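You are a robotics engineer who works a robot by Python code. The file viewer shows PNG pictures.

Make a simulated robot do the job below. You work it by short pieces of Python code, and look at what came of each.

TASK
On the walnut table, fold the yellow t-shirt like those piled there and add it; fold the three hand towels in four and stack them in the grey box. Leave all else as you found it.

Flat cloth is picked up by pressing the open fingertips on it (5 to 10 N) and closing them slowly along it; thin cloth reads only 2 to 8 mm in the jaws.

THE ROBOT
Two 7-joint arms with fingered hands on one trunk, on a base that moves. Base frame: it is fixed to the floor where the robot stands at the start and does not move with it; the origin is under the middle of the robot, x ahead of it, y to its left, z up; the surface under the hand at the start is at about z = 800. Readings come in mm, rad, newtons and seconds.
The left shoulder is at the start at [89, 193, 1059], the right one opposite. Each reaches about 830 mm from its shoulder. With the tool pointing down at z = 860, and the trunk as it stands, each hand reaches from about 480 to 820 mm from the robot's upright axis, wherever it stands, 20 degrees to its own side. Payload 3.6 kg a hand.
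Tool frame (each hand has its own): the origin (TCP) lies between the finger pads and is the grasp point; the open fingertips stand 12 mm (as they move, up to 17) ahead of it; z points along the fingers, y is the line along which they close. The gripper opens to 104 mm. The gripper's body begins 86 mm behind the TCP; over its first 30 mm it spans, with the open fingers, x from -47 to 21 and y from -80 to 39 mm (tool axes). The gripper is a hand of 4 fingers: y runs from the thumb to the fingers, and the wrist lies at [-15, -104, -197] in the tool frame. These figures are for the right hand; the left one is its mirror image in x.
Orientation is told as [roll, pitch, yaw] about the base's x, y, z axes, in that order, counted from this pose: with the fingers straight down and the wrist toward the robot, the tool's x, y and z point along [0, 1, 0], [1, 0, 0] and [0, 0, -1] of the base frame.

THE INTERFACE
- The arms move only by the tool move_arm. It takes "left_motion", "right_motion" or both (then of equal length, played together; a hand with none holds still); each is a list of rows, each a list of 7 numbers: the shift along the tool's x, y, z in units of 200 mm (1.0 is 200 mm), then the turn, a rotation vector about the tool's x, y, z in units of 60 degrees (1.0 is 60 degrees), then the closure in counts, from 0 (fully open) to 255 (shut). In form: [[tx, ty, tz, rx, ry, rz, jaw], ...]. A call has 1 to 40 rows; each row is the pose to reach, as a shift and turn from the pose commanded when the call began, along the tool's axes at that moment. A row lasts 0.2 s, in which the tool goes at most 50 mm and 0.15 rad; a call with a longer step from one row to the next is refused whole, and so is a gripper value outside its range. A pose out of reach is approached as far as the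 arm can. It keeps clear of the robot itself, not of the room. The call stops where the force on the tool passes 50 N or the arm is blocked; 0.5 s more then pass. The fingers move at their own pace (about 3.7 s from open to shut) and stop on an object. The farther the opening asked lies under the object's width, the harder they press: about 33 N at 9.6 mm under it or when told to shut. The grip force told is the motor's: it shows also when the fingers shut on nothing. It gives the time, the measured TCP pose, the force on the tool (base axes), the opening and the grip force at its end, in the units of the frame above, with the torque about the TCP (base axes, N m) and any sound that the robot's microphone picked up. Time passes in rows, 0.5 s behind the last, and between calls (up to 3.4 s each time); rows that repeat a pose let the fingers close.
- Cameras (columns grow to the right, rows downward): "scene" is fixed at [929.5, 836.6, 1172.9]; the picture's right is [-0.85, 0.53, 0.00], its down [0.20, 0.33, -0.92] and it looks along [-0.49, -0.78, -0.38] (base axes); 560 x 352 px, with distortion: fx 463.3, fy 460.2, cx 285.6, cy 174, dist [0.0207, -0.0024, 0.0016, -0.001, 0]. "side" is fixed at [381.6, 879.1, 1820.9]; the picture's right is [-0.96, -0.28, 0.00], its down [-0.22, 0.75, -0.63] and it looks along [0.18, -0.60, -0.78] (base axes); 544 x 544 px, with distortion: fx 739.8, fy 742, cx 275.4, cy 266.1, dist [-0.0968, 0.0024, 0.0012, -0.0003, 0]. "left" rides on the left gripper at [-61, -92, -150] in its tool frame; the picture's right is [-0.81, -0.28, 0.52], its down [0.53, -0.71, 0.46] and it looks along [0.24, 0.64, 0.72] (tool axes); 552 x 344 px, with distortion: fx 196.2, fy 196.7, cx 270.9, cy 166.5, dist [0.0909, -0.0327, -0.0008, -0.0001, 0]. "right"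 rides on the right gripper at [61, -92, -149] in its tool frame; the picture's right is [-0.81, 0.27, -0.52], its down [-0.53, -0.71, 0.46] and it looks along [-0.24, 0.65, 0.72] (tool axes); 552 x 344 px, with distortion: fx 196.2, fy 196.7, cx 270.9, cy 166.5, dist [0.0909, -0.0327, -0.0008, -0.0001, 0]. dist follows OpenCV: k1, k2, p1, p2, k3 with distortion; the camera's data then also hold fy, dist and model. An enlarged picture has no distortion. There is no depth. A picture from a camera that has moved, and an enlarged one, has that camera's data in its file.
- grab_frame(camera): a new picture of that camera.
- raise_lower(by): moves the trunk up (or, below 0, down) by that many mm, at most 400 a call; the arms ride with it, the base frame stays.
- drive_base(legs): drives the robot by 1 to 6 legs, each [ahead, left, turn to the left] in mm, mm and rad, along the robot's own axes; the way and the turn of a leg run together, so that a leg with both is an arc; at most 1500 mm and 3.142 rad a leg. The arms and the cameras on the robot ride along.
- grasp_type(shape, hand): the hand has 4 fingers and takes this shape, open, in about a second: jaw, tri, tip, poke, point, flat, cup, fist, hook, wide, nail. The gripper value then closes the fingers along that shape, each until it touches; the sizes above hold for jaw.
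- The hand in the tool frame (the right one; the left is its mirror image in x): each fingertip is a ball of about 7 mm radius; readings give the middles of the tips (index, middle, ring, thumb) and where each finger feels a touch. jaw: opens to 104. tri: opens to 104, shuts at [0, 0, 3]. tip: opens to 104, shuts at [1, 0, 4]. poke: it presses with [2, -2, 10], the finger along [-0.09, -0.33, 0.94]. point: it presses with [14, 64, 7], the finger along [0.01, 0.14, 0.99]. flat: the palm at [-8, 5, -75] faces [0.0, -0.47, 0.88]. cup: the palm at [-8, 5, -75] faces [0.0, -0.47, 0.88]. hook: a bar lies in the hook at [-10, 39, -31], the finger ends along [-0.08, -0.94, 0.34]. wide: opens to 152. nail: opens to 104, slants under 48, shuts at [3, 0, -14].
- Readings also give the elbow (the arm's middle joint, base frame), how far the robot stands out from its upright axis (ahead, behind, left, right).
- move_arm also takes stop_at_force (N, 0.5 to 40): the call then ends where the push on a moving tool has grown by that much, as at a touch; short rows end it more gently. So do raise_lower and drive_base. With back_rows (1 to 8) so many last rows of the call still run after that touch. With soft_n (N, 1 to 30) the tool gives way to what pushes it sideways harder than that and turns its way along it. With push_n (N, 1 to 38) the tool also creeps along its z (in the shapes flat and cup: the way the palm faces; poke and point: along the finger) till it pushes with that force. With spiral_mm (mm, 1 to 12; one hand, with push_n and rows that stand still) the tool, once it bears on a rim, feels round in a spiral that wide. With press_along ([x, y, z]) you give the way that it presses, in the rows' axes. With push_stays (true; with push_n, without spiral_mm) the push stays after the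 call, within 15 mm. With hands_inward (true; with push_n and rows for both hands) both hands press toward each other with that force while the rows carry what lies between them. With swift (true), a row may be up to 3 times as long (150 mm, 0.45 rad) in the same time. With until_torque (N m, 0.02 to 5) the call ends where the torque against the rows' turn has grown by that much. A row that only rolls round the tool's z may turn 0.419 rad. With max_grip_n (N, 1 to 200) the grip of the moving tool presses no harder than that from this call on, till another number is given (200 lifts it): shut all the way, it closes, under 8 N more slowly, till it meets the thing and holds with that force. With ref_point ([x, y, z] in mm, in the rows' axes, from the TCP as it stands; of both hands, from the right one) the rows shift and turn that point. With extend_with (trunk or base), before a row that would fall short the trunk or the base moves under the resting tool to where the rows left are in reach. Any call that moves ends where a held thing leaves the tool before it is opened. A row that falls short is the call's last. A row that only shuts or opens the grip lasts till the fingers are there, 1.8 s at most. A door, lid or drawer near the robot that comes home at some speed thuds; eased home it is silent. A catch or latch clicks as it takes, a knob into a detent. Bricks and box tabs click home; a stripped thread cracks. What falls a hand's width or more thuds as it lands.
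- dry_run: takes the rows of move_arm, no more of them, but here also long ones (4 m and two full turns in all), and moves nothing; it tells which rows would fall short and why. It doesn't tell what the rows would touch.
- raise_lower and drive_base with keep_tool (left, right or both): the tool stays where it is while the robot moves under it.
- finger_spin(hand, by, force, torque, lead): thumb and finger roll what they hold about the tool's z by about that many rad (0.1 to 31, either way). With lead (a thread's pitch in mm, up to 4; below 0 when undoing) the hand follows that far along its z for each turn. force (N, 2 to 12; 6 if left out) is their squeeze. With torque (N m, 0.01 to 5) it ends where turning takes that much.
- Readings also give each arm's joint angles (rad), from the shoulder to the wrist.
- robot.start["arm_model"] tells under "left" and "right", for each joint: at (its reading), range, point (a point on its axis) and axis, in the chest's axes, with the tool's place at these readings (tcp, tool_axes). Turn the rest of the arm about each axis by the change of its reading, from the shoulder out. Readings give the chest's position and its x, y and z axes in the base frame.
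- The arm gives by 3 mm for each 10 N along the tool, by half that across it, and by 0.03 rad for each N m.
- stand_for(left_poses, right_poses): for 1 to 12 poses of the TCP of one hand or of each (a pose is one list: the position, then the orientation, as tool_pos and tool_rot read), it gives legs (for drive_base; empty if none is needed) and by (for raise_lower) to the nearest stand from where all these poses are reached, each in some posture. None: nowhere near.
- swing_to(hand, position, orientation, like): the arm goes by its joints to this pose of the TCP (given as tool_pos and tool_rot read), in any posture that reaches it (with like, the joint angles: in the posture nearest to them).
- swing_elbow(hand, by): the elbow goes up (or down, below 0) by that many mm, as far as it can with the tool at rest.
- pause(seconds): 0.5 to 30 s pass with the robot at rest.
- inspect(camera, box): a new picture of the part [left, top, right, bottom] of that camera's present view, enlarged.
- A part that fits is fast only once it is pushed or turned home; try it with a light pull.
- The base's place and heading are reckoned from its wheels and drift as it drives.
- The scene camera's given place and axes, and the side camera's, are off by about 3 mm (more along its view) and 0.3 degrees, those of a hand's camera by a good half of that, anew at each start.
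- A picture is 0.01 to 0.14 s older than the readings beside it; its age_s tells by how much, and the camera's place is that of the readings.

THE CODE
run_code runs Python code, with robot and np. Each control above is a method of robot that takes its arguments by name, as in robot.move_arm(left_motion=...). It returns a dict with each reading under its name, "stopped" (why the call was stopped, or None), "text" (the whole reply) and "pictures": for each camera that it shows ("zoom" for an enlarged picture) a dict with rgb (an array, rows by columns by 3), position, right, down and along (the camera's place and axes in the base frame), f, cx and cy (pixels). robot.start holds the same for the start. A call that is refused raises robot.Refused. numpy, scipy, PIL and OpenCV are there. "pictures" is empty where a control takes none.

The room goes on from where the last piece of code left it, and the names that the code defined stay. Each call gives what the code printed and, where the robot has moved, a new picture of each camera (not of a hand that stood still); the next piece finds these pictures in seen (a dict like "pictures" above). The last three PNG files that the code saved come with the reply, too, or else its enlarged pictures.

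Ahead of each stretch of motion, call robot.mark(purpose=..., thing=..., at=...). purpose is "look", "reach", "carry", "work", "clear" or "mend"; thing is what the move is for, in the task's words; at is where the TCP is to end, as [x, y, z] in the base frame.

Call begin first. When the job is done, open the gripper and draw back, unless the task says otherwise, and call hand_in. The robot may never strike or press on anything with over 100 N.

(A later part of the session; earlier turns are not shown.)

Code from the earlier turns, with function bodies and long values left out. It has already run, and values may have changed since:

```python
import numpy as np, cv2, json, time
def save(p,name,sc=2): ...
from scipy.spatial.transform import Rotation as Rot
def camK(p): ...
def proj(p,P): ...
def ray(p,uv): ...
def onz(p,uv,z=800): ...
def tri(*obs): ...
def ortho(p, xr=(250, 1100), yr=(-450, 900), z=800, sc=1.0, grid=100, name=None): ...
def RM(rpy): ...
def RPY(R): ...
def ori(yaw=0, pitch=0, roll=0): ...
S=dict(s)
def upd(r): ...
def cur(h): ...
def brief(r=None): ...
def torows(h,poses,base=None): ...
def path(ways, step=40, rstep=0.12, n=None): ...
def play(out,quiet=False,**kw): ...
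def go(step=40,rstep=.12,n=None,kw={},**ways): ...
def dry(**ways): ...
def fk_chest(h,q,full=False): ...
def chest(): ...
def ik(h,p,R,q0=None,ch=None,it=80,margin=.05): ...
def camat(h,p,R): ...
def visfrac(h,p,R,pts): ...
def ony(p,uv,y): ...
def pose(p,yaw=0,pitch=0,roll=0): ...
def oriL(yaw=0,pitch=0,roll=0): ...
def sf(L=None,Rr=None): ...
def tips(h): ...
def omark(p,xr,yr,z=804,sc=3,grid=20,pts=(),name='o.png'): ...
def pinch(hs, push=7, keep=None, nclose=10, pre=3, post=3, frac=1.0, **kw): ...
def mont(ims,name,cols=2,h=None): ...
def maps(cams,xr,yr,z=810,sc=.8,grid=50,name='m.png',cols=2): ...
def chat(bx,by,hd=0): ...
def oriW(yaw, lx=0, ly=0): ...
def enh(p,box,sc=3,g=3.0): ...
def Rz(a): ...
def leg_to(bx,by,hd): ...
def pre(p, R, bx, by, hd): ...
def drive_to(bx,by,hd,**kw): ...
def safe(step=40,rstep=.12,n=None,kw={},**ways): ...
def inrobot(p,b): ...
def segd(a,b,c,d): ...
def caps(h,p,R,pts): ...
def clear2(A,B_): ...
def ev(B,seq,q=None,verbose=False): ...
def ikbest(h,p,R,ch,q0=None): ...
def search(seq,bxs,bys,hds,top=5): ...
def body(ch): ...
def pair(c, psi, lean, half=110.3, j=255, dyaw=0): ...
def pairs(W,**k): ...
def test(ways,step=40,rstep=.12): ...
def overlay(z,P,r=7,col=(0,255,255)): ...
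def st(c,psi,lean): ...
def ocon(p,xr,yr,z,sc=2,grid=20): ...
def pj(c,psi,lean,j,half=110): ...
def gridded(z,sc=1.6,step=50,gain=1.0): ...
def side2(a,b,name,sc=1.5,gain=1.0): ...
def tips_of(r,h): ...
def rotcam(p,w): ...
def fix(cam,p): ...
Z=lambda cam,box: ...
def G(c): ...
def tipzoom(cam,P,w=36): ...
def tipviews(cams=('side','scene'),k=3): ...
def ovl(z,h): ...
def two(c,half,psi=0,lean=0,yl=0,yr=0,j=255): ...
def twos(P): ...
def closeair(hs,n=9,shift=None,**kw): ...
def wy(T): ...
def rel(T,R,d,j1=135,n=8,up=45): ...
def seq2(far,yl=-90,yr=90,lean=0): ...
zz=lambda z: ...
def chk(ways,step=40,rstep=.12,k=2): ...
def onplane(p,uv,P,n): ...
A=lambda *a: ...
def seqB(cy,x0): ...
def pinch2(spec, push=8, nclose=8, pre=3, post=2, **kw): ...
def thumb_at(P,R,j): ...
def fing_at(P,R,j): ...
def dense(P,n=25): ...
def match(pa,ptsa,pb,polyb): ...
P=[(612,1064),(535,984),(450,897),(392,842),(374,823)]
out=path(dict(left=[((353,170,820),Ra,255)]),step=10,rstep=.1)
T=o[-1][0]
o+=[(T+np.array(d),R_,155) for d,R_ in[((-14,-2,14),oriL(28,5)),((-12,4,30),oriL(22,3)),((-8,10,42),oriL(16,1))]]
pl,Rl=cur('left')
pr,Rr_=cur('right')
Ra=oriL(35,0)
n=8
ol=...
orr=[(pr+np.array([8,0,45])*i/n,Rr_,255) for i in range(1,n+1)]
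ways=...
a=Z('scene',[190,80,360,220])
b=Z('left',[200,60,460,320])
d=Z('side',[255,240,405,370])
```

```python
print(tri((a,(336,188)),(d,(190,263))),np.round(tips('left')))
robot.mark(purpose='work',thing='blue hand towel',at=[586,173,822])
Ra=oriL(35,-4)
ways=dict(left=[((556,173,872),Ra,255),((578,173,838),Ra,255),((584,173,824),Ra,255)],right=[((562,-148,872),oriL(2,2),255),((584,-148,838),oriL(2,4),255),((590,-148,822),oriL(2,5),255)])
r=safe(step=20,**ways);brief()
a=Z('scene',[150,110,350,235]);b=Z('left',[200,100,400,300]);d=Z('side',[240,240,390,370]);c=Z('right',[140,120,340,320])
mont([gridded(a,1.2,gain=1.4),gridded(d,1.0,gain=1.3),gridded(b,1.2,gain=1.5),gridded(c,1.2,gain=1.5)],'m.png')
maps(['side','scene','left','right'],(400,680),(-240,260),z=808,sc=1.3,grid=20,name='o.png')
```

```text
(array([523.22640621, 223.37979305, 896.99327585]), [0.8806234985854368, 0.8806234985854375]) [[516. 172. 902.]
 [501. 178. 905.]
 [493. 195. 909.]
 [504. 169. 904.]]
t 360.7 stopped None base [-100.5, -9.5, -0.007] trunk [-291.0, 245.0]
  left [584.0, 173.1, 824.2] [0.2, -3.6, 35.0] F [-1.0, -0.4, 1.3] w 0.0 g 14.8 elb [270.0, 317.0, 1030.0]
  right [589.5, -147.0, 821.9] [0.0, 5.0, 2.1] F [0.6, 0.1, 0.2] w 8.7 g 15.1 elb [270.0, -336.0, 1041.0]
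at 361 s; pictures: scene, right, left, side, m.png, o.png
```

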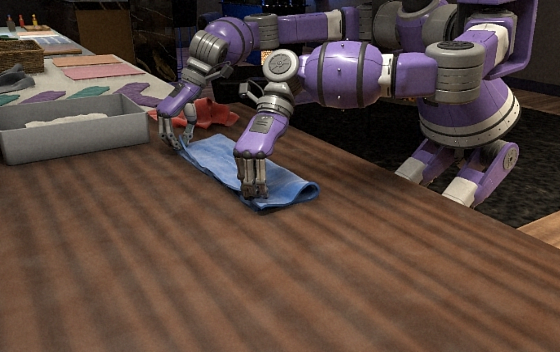

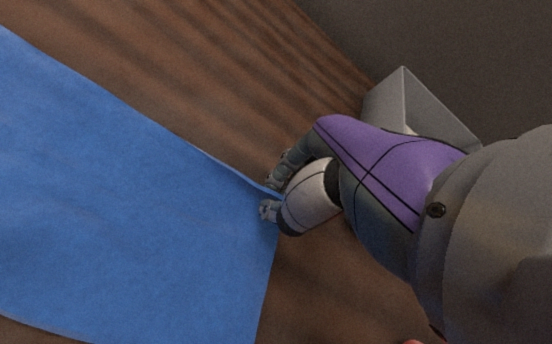

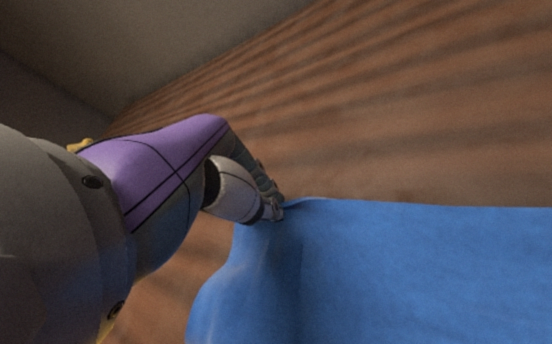

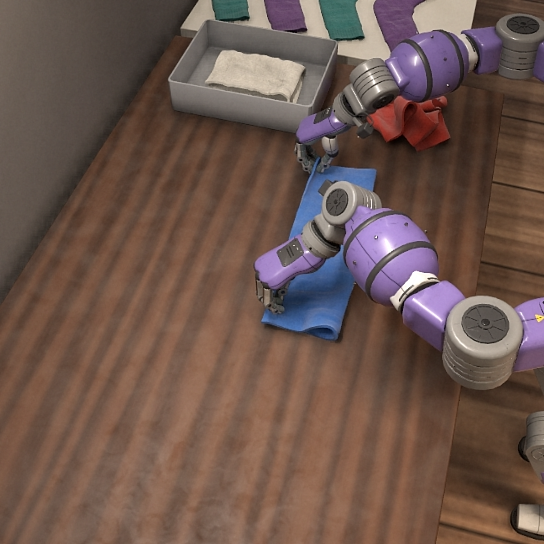

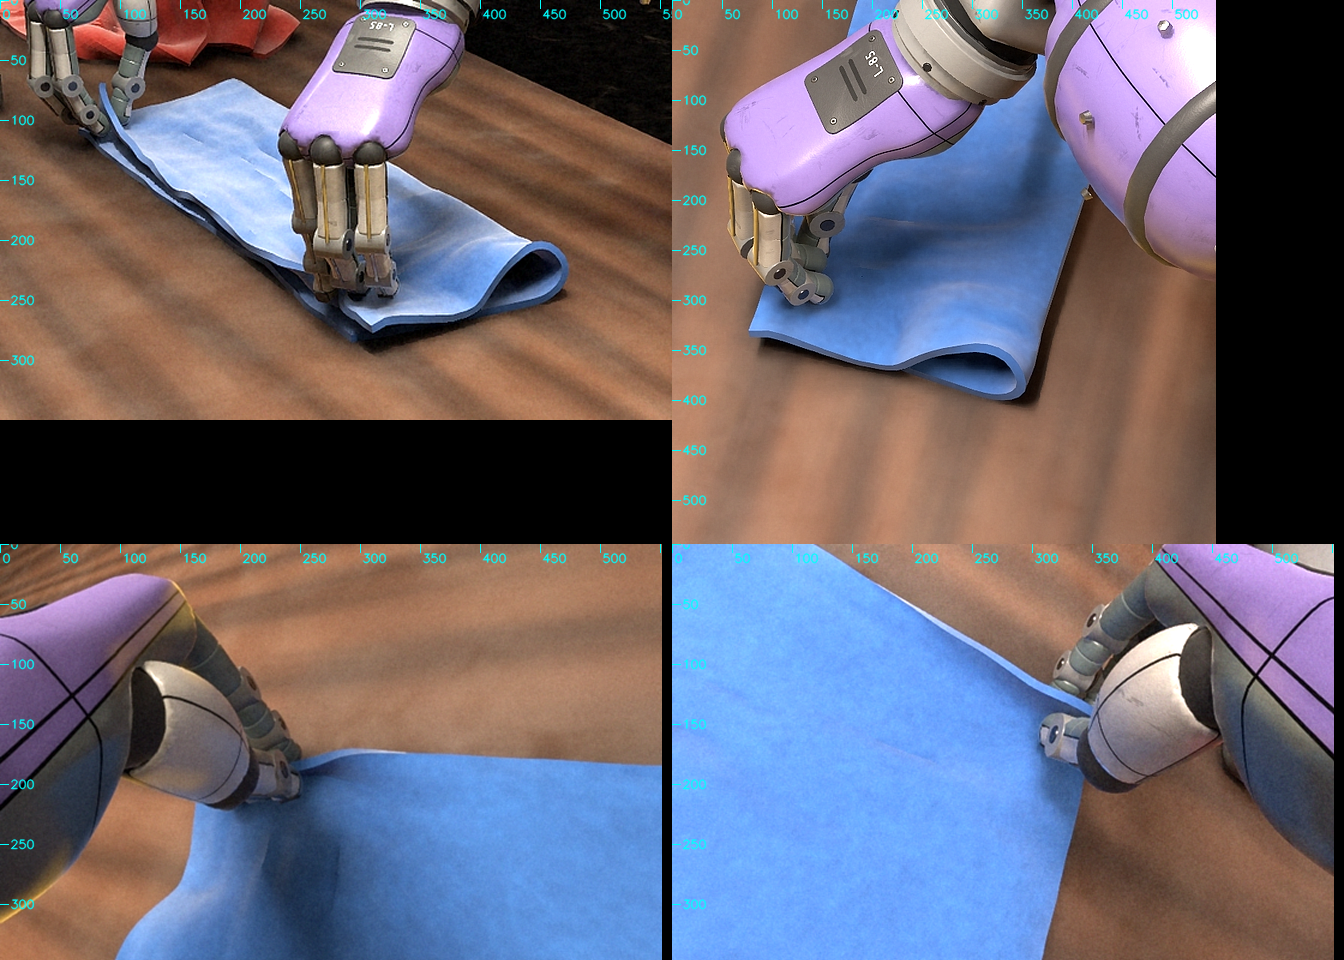

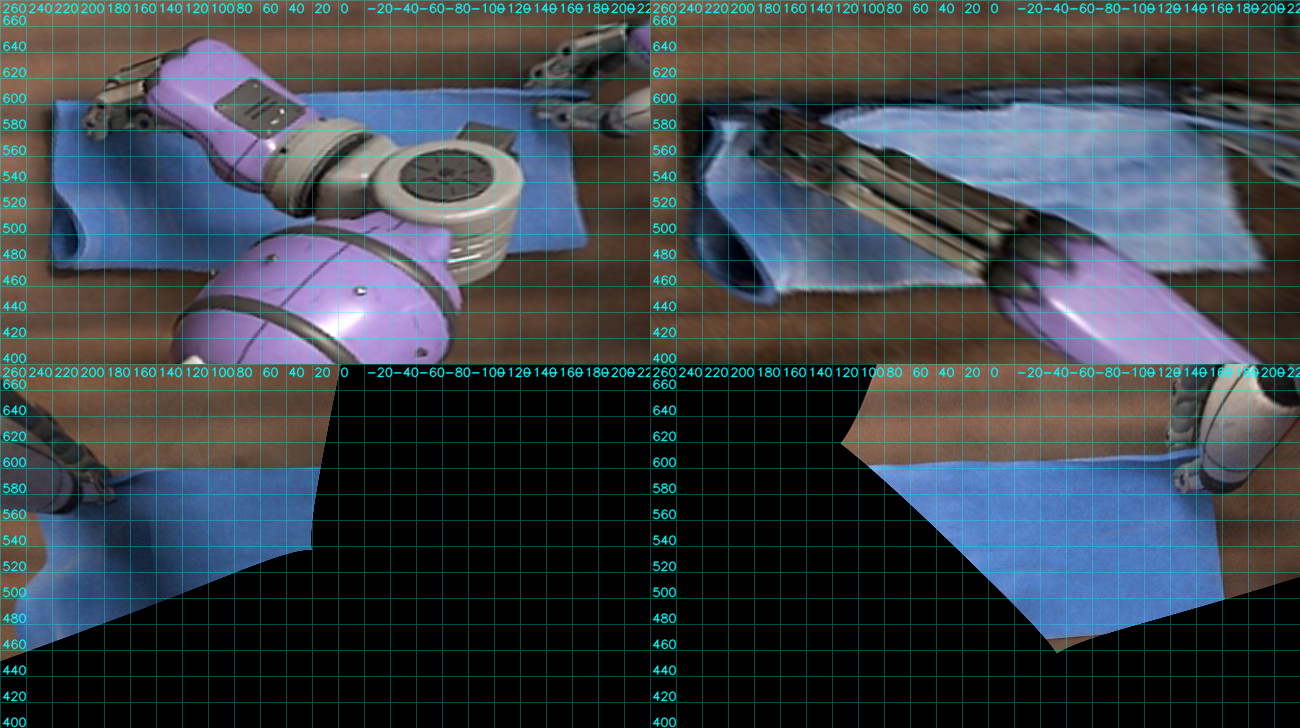

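```python
def pinrel(spec,j1=130,n=8,push=5):
    # spec: hand -> (thumb point, R0, R1): the thumb stays and presses while the fingers open
    out={}
    for h,(P,Ra_,Rb_) in spec.items():
        from scipy.spatial.transform import Slerp
        sl=Slerp([0,1],Rot.from_matrix([Ra_,Rb_]));w0=S[h+'_gripper_width'];jj=255*(1-w0/104)
        t0=np.array(S[h+'_fingertips'][3]);o=[]
        for u in(.5,1,1):
            R=sl(u).as_matrix();o.append((np.array(P)-R@t0,R,255))
        for i in range(1,n+1):
            j=jj+(j1-jj)*i/n;w=104*(1-j/255)
            o.append((np.array(P)-Rb_@(t0+[0,-(w-w0)/2,0]),Rb_,j))
        out[h]=o
    r=play(out,quiet=True,push_n=push);brief();return r
robot.mark(purpose='clear',thing='blue hand towel',at=[605,188,830])
tl=tips('left')[3]-zz(2);tr=tips('right')[3]+[3,0,-4]
r=pinrel({'left':(tl,cur('left')[1],oriL(35,-14)),'right':(tr,cur('right')[1],oriL(2,-7))})
print(np.round(tips('left')),np.round(tips('right')))
a=Z('scene',[150,110,350,235]);b=Z('left',[200,100,400,300]);d=Z('side',[240,240,390,370]);c=Z('right',[140,120,340,320])
mont([gridded(a,1.2,gain=1.4),gridded(d,1.0,gain=1.3),gridded(b,1.2,gain=1.5),gridded(c,1.2,gain=1.5)],'m.png')
```

```text
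t 363.4 stopped None base [-100.5, -9.5, -0.007] trunk [-291.0, 245.0]
  left [603.2, 187.1, 828.6] [0.1, -14.0, 34.8] F [0.1, -0.3, 0.5] w 46.9 g 0.1 elb [269.0, 318.0, 1025.0]
  right [613.1, -147.0, 822.3] [0.1, -6.9, 2.2] F [0.2, 0.1, 1.6] w 55.0 g 0.0 elb [262.0, -349.0, 1029.0]
[[633. 200. 832.]
 [623. 214. 832.]
 [614. 228. 836.]
 [579. 170. 817.]] [[ 645. -140.  822.]
 [ 646. -156.  823.]
 [ 647. -174.  826.]
 [ 574. -149.  815.]]
at 363 s; pictures: scene, right, left, side, m.png
```

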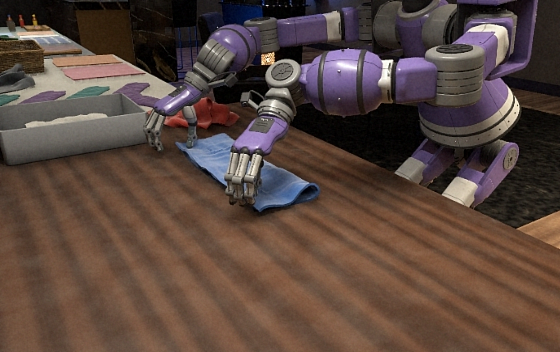

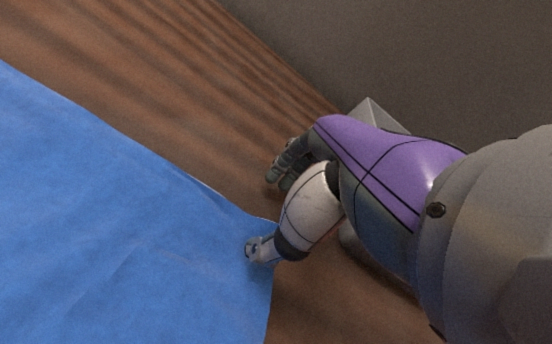

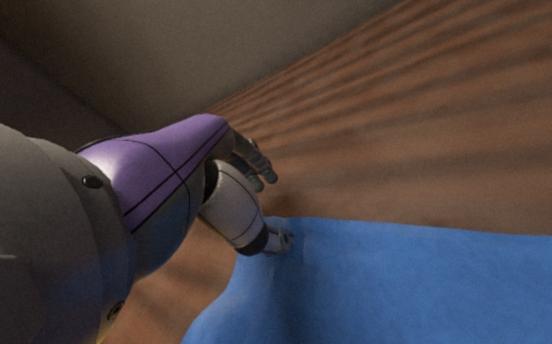

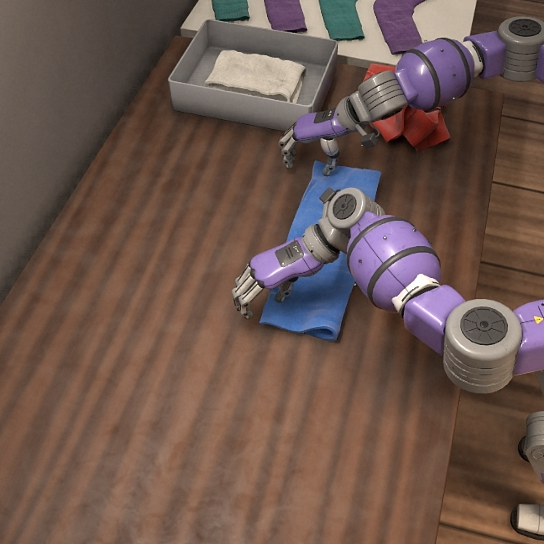

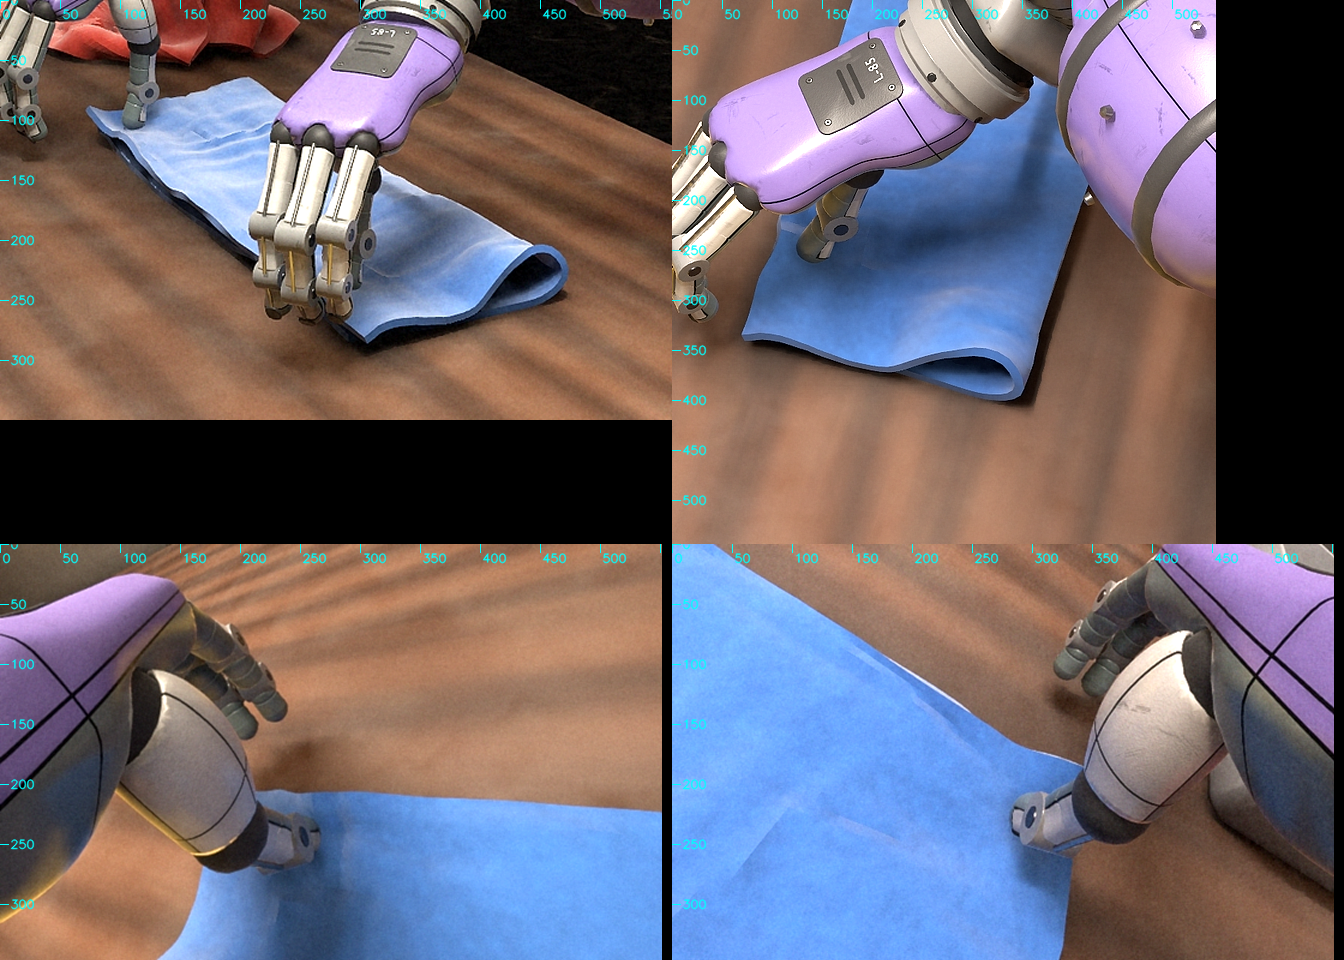

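```python
q0={'right':np.array(S['right_joint angles'])}
sq=[{'right':(A(*p),oriL(90,pt))} for p,pt in[((528,200,815),6),((530,120,950),3),((533,0,975),0),((540,-150,830),0),((540,-170,880),0),((533,0,820),10),((533,-60,1050),0)]]
for B in[(-100,-10,0),(-60,-10,0),(-20,-10,0),(20,-10,0),(-60,-10,10),(-40,40,0),(0,-50,0)]:
    print(B,ev(B,sq,q=q0))
sq2=[{'right':(A(*p),oriL(0,pt))} for p,pt in[((560,-380,1060),0),((680,-380,990),10),((790,-380,930),10),((865,-380,865),8),((880,-380,930),5)]]
for B in[(140,-200,0),(120,-200,0),(100,-200,0),(140,-120,0),(140,-60,-15),(120,-100,-15),(140,-10,-20)]:
    print(B,ev(B,sq2,q=q0),ev(B,sq2[1:],q=q0))
```

```text
(-100, -10, 0) (33, 92, 961)
(-60, -10, 0) (7, 121, 962)
(-20, -10, 0) (0, 150, 951)
(20, -10, 0) (0, 147, 954)
(-60, -10, 10) (0, 189, 958)
(-40, 40, 0) (0, 174, 955)
(0, -50, 0) (0, 129, 949)
(140, -200, 0) (0, 51, 994) (0, 166, 995)
(120, -200, 0) (1, 61, 995) (1, 181, 997)
(100, -200, 0) (5, 72, 1000) (5, 165, 1001)
(140, -120, 0) (0, 115, 995) (0, 217, 996)
(140, -60, -15) (31, 122, 1006) (31, 149, 1006)
(120, -100, -15) (43, 103, 1000) (43, 141, 1000)
(140, -10, -20) (60, 145, 999) (60, 145, 999)
at 363 s; pictures: none, as the robot has not moved
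```

```python
robot.mark(purpose='reach',thing='blue hand towel',at=[528,200,870])
pl,Rl=cur('left');pr,Rr_=cur('right')
ways=dict(left=[(pl+[-2,4,45],oriL(32,-10),130),((530,300,950),oriL(10,-3),130),((470,385,990),oriL(-10,0),130),((450,410,1000),oriL(-15,0),130)],
          right=[(pr+[-2,0,45],oriL(5,-5),130),((545,-60,895),oriL(35,0),135),((470,90,895),oriL(72,4),140),((438,205,872),oriL(90,6),140)])
print(chk(ways))
r=safe(**ways)
r=drive_to(-10,-15,0);brief()
maps(['side','scene','left','right'],(420,660),(-220,280),z=808,sc=1.3,grid=20,name='o.png')
a=Z('scene',[160,110,340,225]);b=Z('right',[120,60,400,340]);side2(a,b,'m.png',sc=1.2,gain=1.3)
```

```text
(16, (0, 113, 970), 'every row is in reach\nleft fingertips at the last pose, as now bent (base frame): [[478.0, 395.0, 995.0], [483.0, 412.0, 995.0], [488.0, 428.0, 999.0], [418.0, 418.0, 996.0]]\nright fingertips at the last pose, as now bent (base frame): [[433.0, 237.0, 864.0], [450.0, 238.0, 864.0], [467.0, 239.0, 868.0], [439.0, 167.0, 872.0]]')
>> ['stops so far: 1']
t 368.5 stopped None base [-8.3, -12.8, -0.003] trunk [-291.0, 245.0]
  left [538.1, 406.8, 998.5] [-0.1, -0.3, -14.7] F [-0.3, 0.0, 0.0] w 50.1 g 0.0 elb [175.0, 474.0, 1080.0]
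  right [529.3, 203.9, 869.8] [-0.1, 5.8, 90.4] F [0.4, -0.1, 0.1] w 47.8 g 0.0 elb [379.0, -117.0, 1059.0]
at 368 s; pictures: scene, right, left, side, o.png, m.png
```

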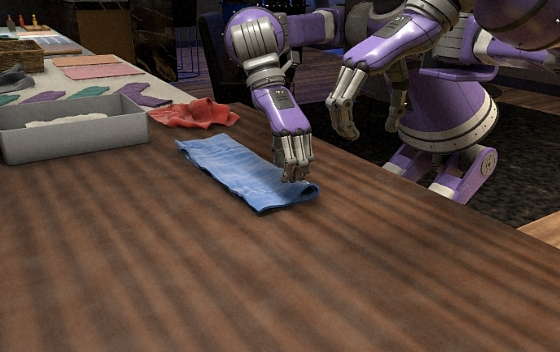

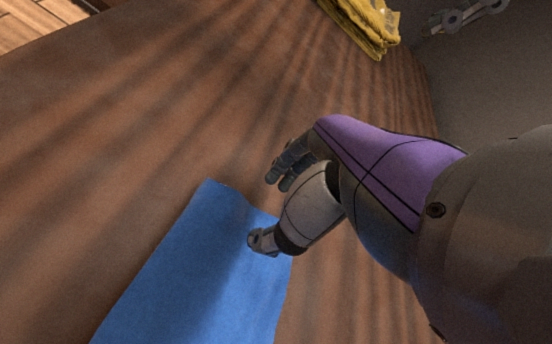

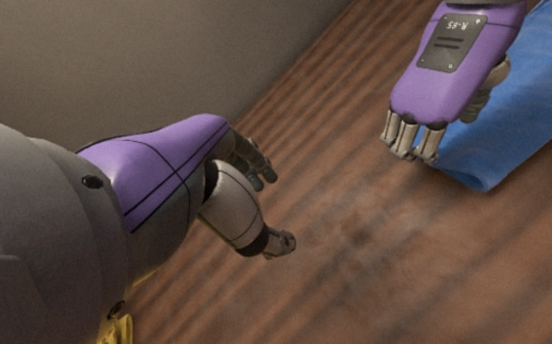

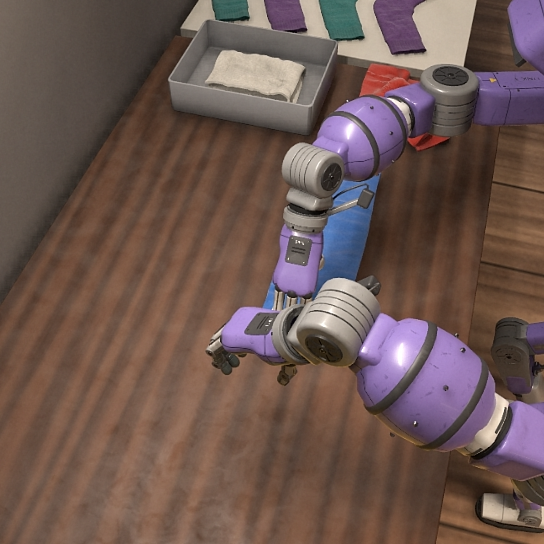

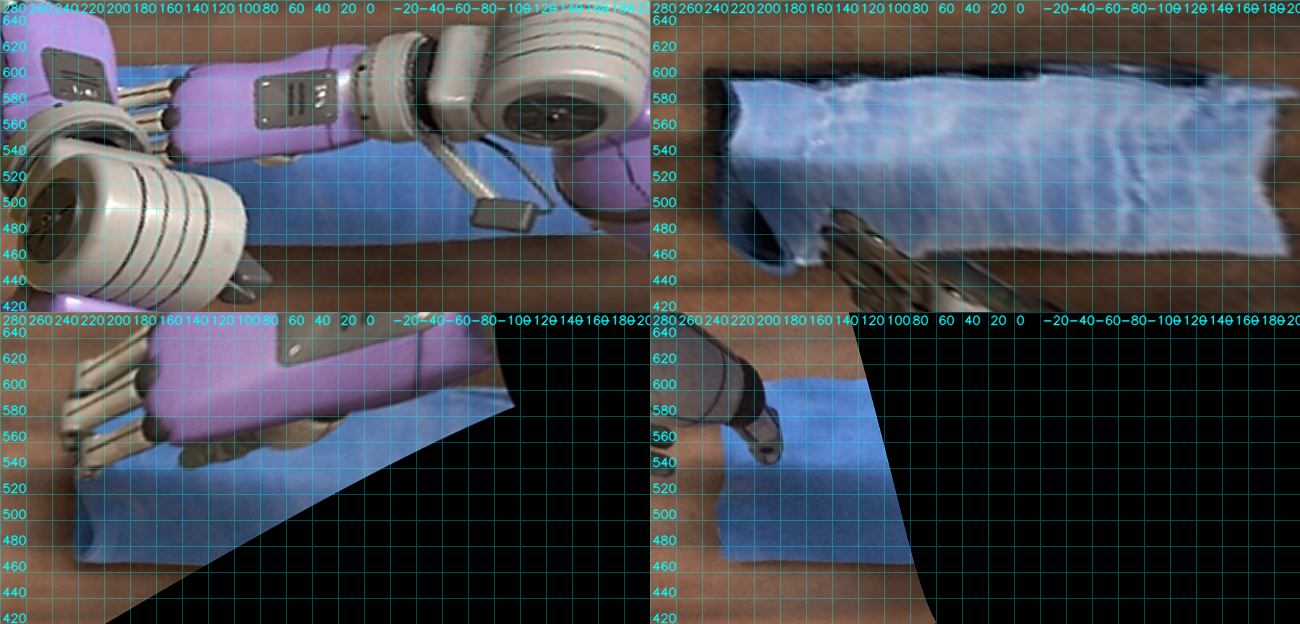

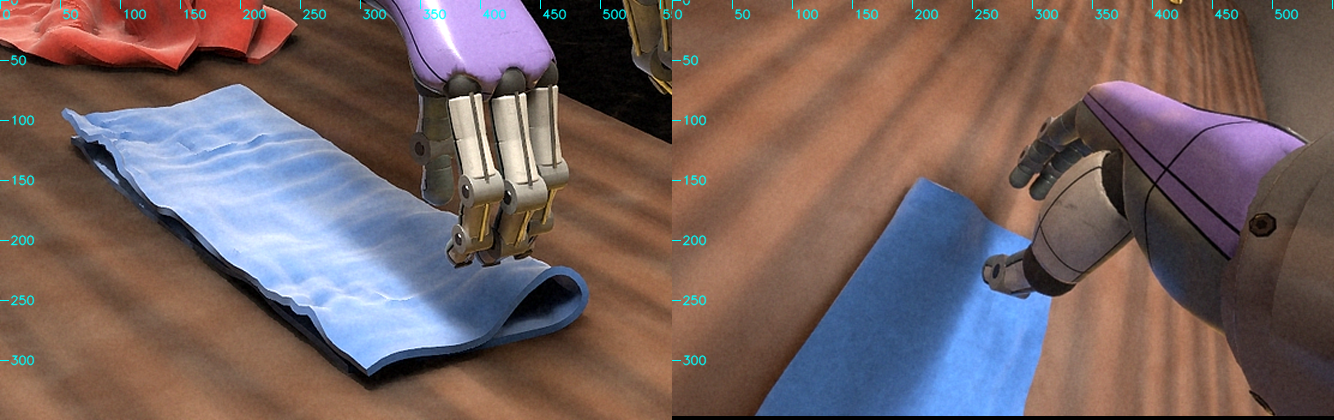

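```python
Rg=oriL(90,6)
robot.mark(purpose='reach',thing='blue hand towel',at=[527,186,814])
r=play(path(dict(right=[((527,204,835),Rg,136),((527,204,816),Rg,136)]),step=16),quiet=True)
r=pinch2({'right':(-.8,3)},push=7,nclose=8,pre=2,post=2,max_grip_n=15);print(np.round(tips('right')))
a=Z('scene',[230,140,340,225]);b=Z('left',[370,80,530,220]);c=Z('right',[170,130,330,300])
mont([gridded(a,1.2,gain=1.4),gridded(b,1.2,gain=1.5),gridded(c,1.2,gain=1.4)],'m.png')
```

```text
t 373.1 stopped None base [-7.9, -12.8, -0.003] trunk [-291.0, 245.0]
  left [537.4, 406.9, 999.0] [-0.1, -0.4, -14.7] F [-0.4, -0.2, 0.1] w 50.1 g 0.1 elb [175.0, 474.0, 1080.0]
  right [524.8, 187.7, 813.7] [0.1, 8.7, 89.9] F [0.1, 2.5, 7.7] w 12.2 g 15.1 elb [380.0, -127.0, 1029.0]
[[520. 199. 808.]
 [536. 201. 807.]
 [553. 198. 811.]
 [524. 181. 813.]]
at 373 s; pictures: scene, right, side, m.png
```

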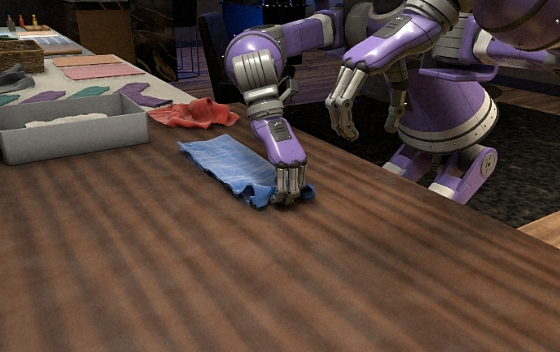

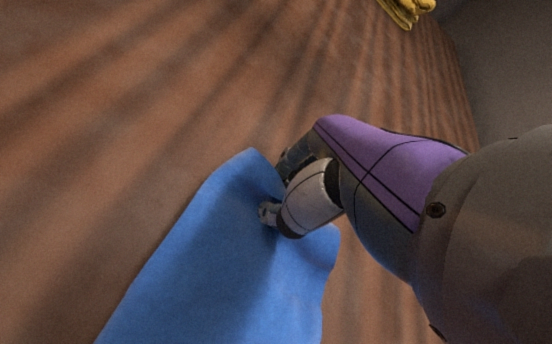

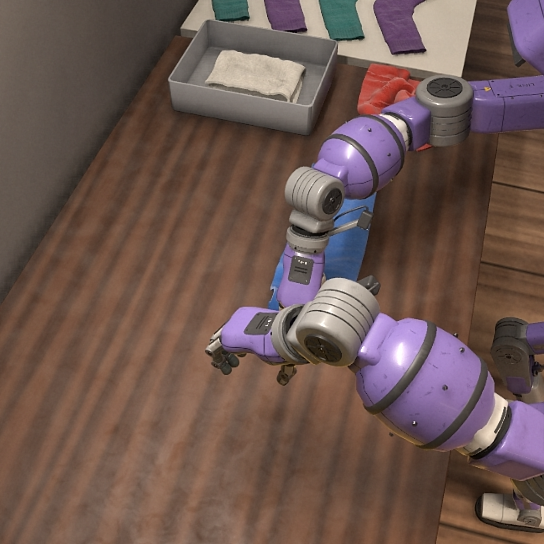

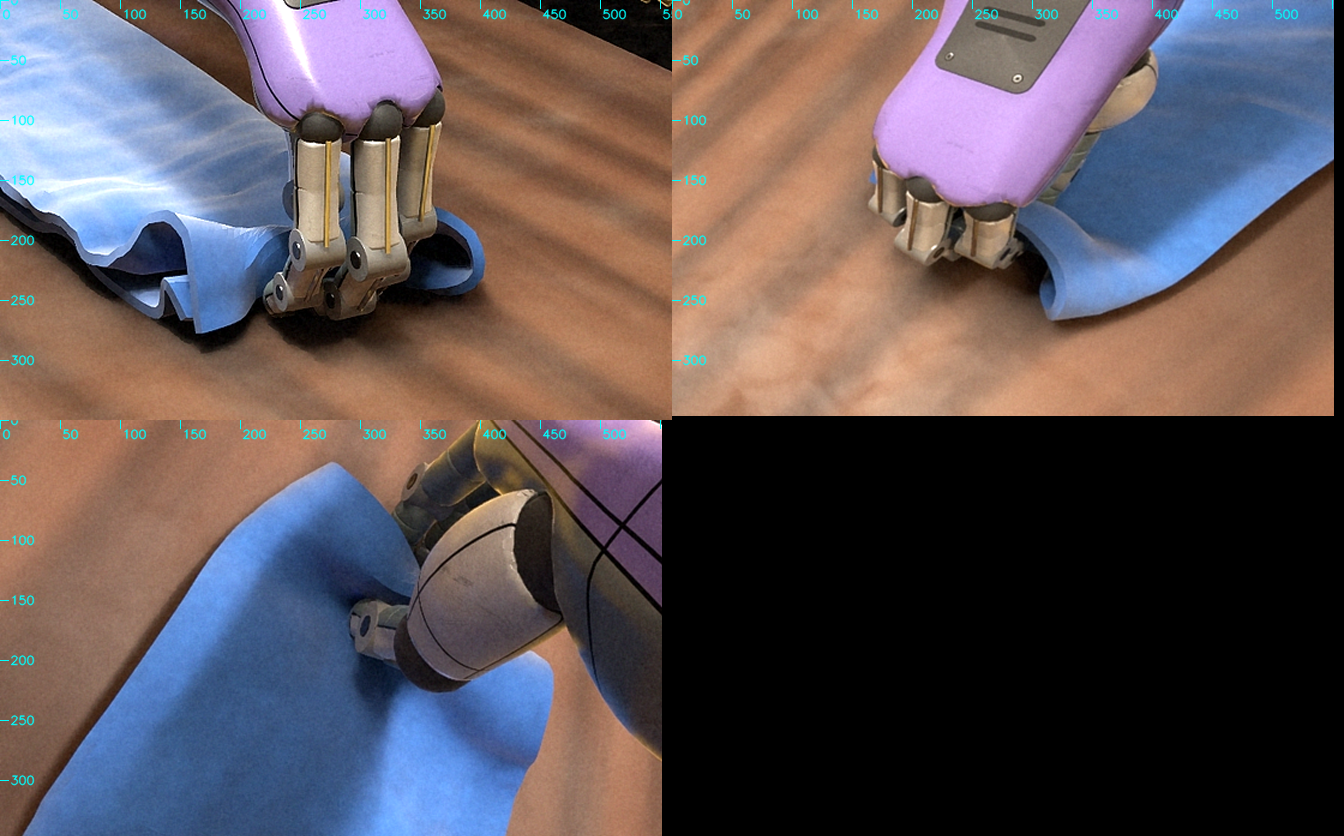

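```python
robot.mark(purpose='work',thing='blue hand towel',at=[531,-50,945])
r=safe(step=28,right=[((525,172,868),oriL(90,7),255),((527,115,940),oriL(90,5),255),((529,25,965),oriL(91,3),255),((531,-50,943),oriL(91,2),255)]);brief()
a=Z('scene',[150,50,310,200]);b=Z('left',[400,0,552,160]);c=Z('right',[100,100,400,340]);d=Z('side',[260,130,420,300])
mont([gridded(a,1.2,gain=1.4),gridded(b,1.2,gain=1.5),gridded(c,1.2,gain=1.4),gridded(d,1,gain=1.4)],'m.png')
maps(['side','scene'],(420,660),(-220,100),z=808,sc=2,grid=20,name='o.png')
```

```text
t 376.2 stopped None base [-7.9, -12.8, -0.003] trunk [-291.0, 245.0]
  left [537.8, 407.0, 998.6] [-0.1, -0.3, -14.7] F [-0.9, -0.3, -0.1] w 50.1 g 0.1 elb [175.0, 474.0, 1081.0]
  right [532.1, -51.2, 939.8] [-0.2, 2.7, 91.0] F [-0.3, -0.3, -0.2] w 9.9 g 14.9 elb [358.0, -353.0, 1070.0]
at 377 s; pictures: scene, right, side, m.png, o.png
```

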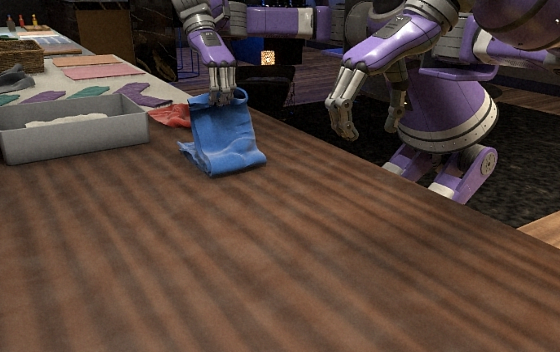

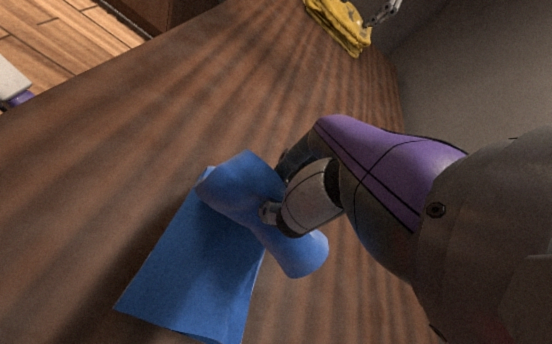

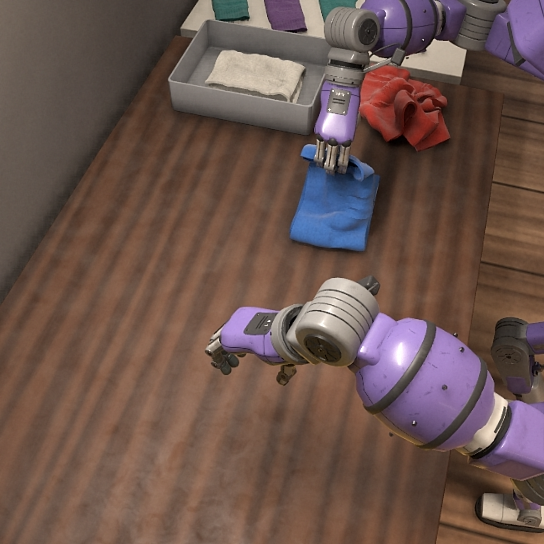

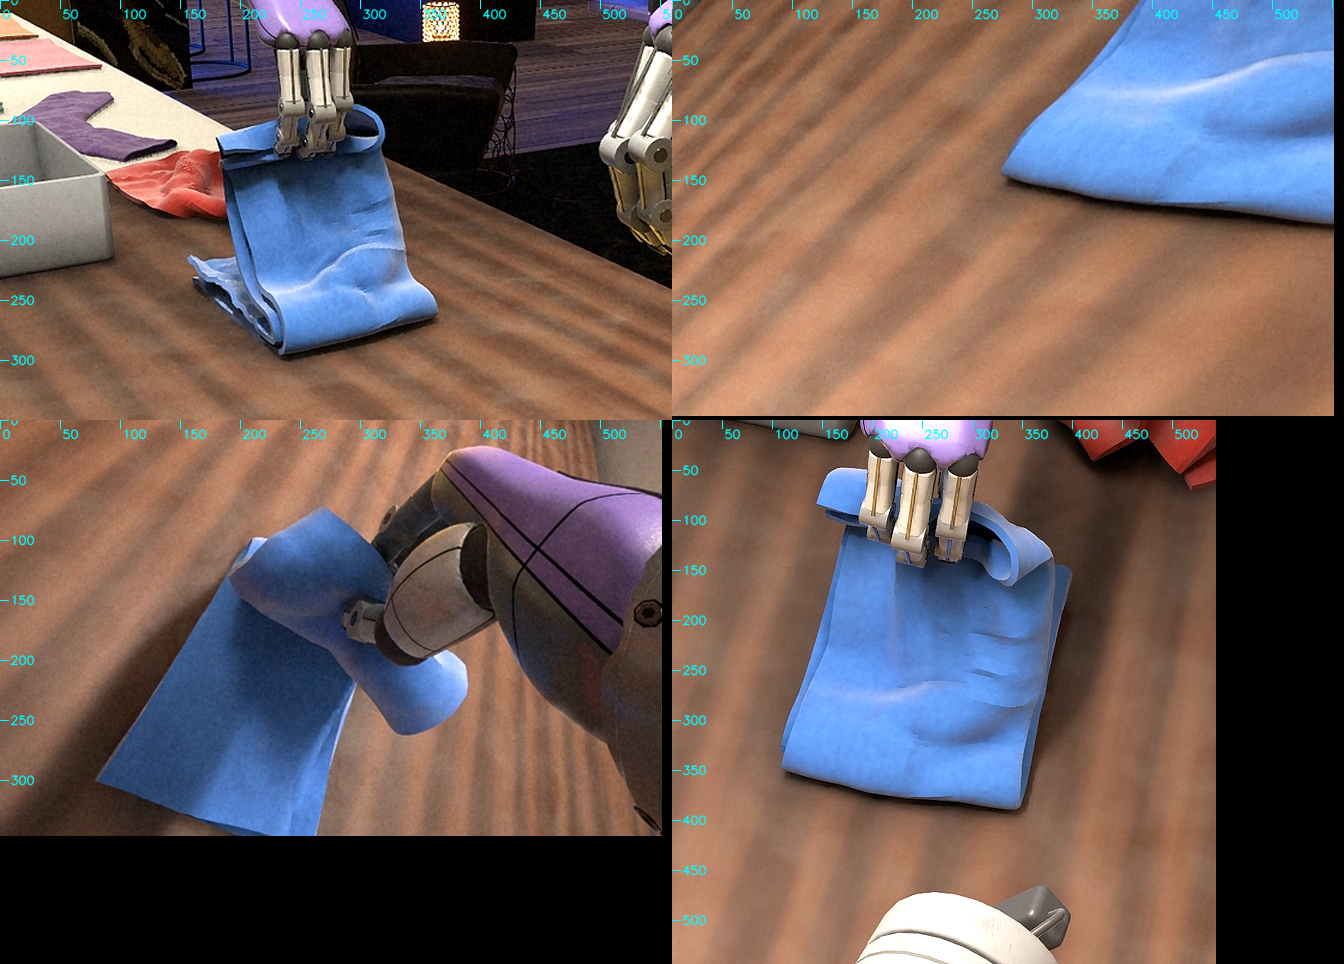

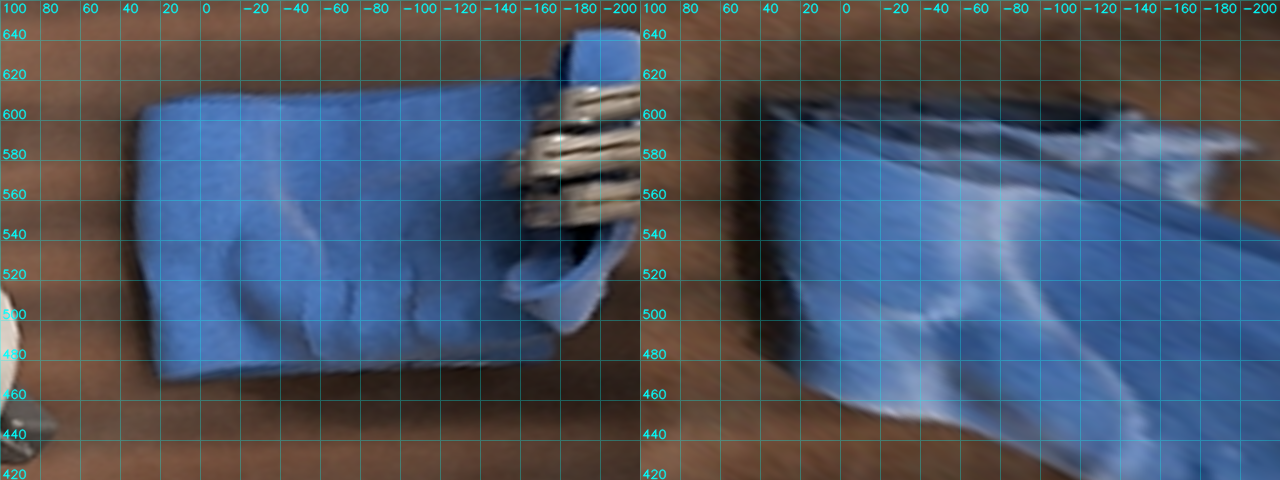

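```python
print([np.round(onz(c,uv,808)) for uv in[(82,300),(215,344),(265,344)]])
Rg=oriL(92,4);T=A(536,-133,829)
robot.mark(purpose='work',thing='blue hand towel',at=list(T))
r=safe(step=22,right=[((534,-100,895),Rg,255),((536,-127,848),Rg,255),(T,Rg,255)]);brief()
a=Z('scene',[150,90,290,190]);c=Z('right',[150,100,380,340]);d=Z('side',[270,130,400,270])
mont([gridded(a,1.2,gain=1.4),gridded(c,1.2,gain=1.4),gridded(d,1,gain=1.4)],'m.png')
```

```text
[array([ 472., -160.,  808.]), array([ 573., -156.,  808.]), array([ 614., -144.,  808.])]
t 378.6 stopped None base [-7.9, -12.9, -0.003] trunk [-291.0, 245.0]
  left [537.9, 406.8, 999.0] [-0.1, -0.4, -14.7] F [0.0, -0.3, 0.4] w 50.1 g 0.1 elb [176.0, 474.0, 1079.0]
  right [536.5, -132.3, 830.1] [0.0, 3.7, 91.8] F [0.5, -0.4, 2.2] w 9.9 g 14.6 elb [325.0, -399.0, 1019.0]
at 379 s; pictures: scene, right, side, m.png
```

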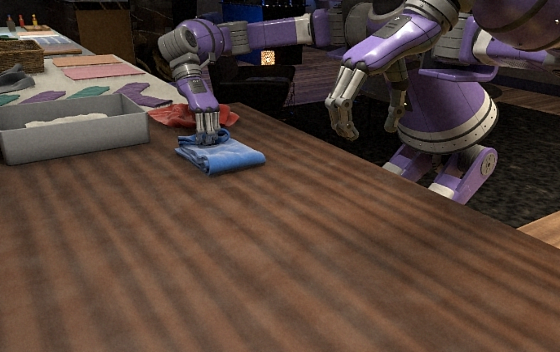

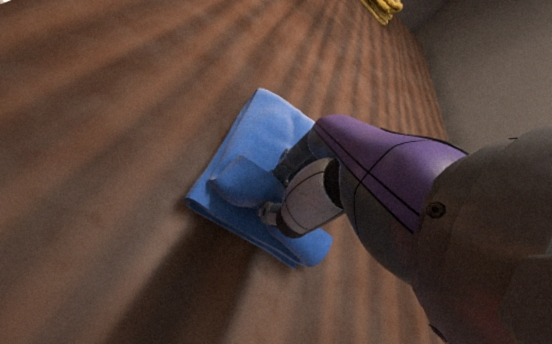

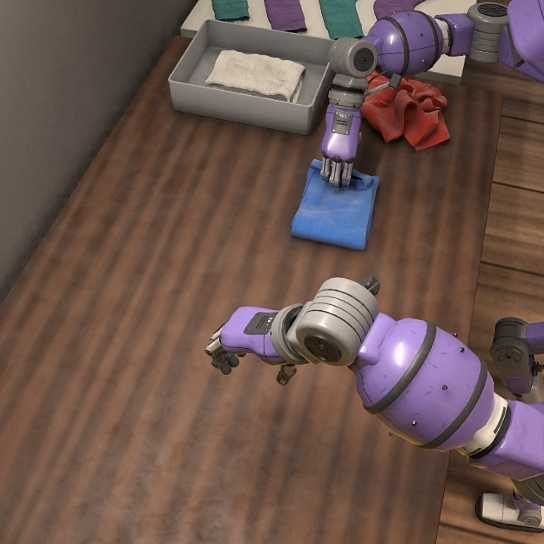

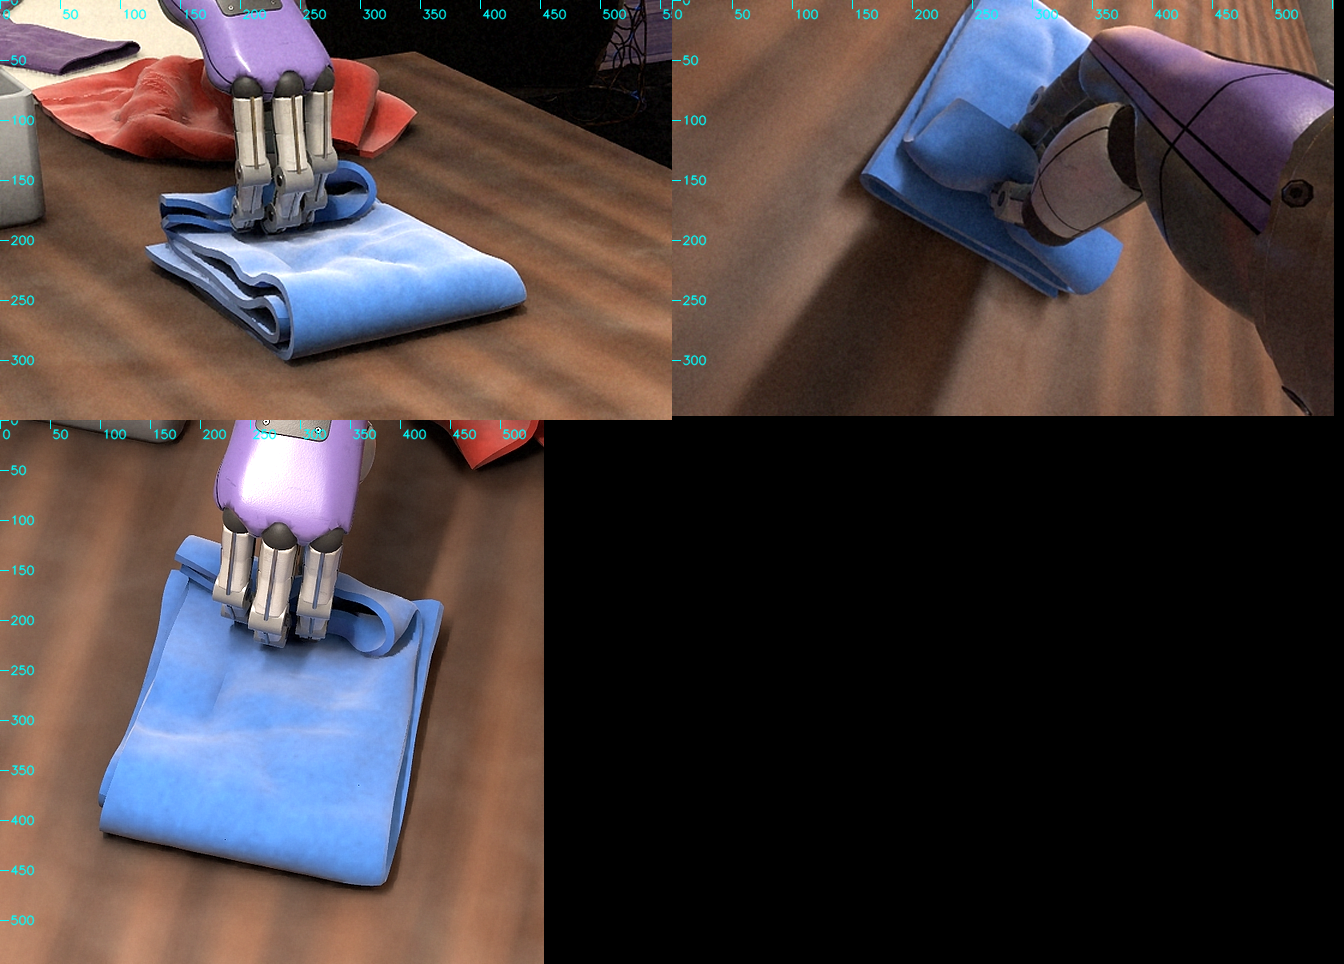

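```python
p,R=cur('right');print(np.round(onz(d,(440,182),812)))
robot.mark(purpose='clear',thing='blue hand towel',at=[536,-185,885])
n=8;o=[(p+A(0,-18,4)*i/n,R,255-125*i/n) for i in range(1,n+1)]
o+=[(p+A(0,y,z),R,130) for y,z in[(-26,10),(-38,17),(-48,30),(-50,48),(-46,62)]]
r=play({'right':o},quiet=True);brief()
a=Z('scene',[150,90,290,190]);c=Z('right',[150,60,380,300]);d=Z('side',[270,130,400,270])
mont([gridded(a,1.2,gain=1.4),gridded(c,1.2,gain=1.4),gridded(d,1,gain=1.4)],'m.png')
maps(['side','right'],(420,660),(-220,100),z=822,sc=2,grid=20,name='o.png')
```

```text
[ 481. -168.  812.]
t 381.5 stopped None base [-7.9, -12.8, -0.003] trunk [-291.0, 245.0]
  left [537.9, 407.0, 998.5] [-0.1, -0.3, -14.7] F [-0.1, -0.1, 0.2] w 50.1 g 0.0 elb [175.0, 474.0, 1080.0]
  right [536.5, -177.8, 890.9] [-0.1, 3.8, 91.8] F [0.3, -0.1, 0.4] w 49.7 g 0.0 elb [312.0, -419.0, 1045.0]
at 382 s; pictures: scene, right, side, m.png, o.png
```

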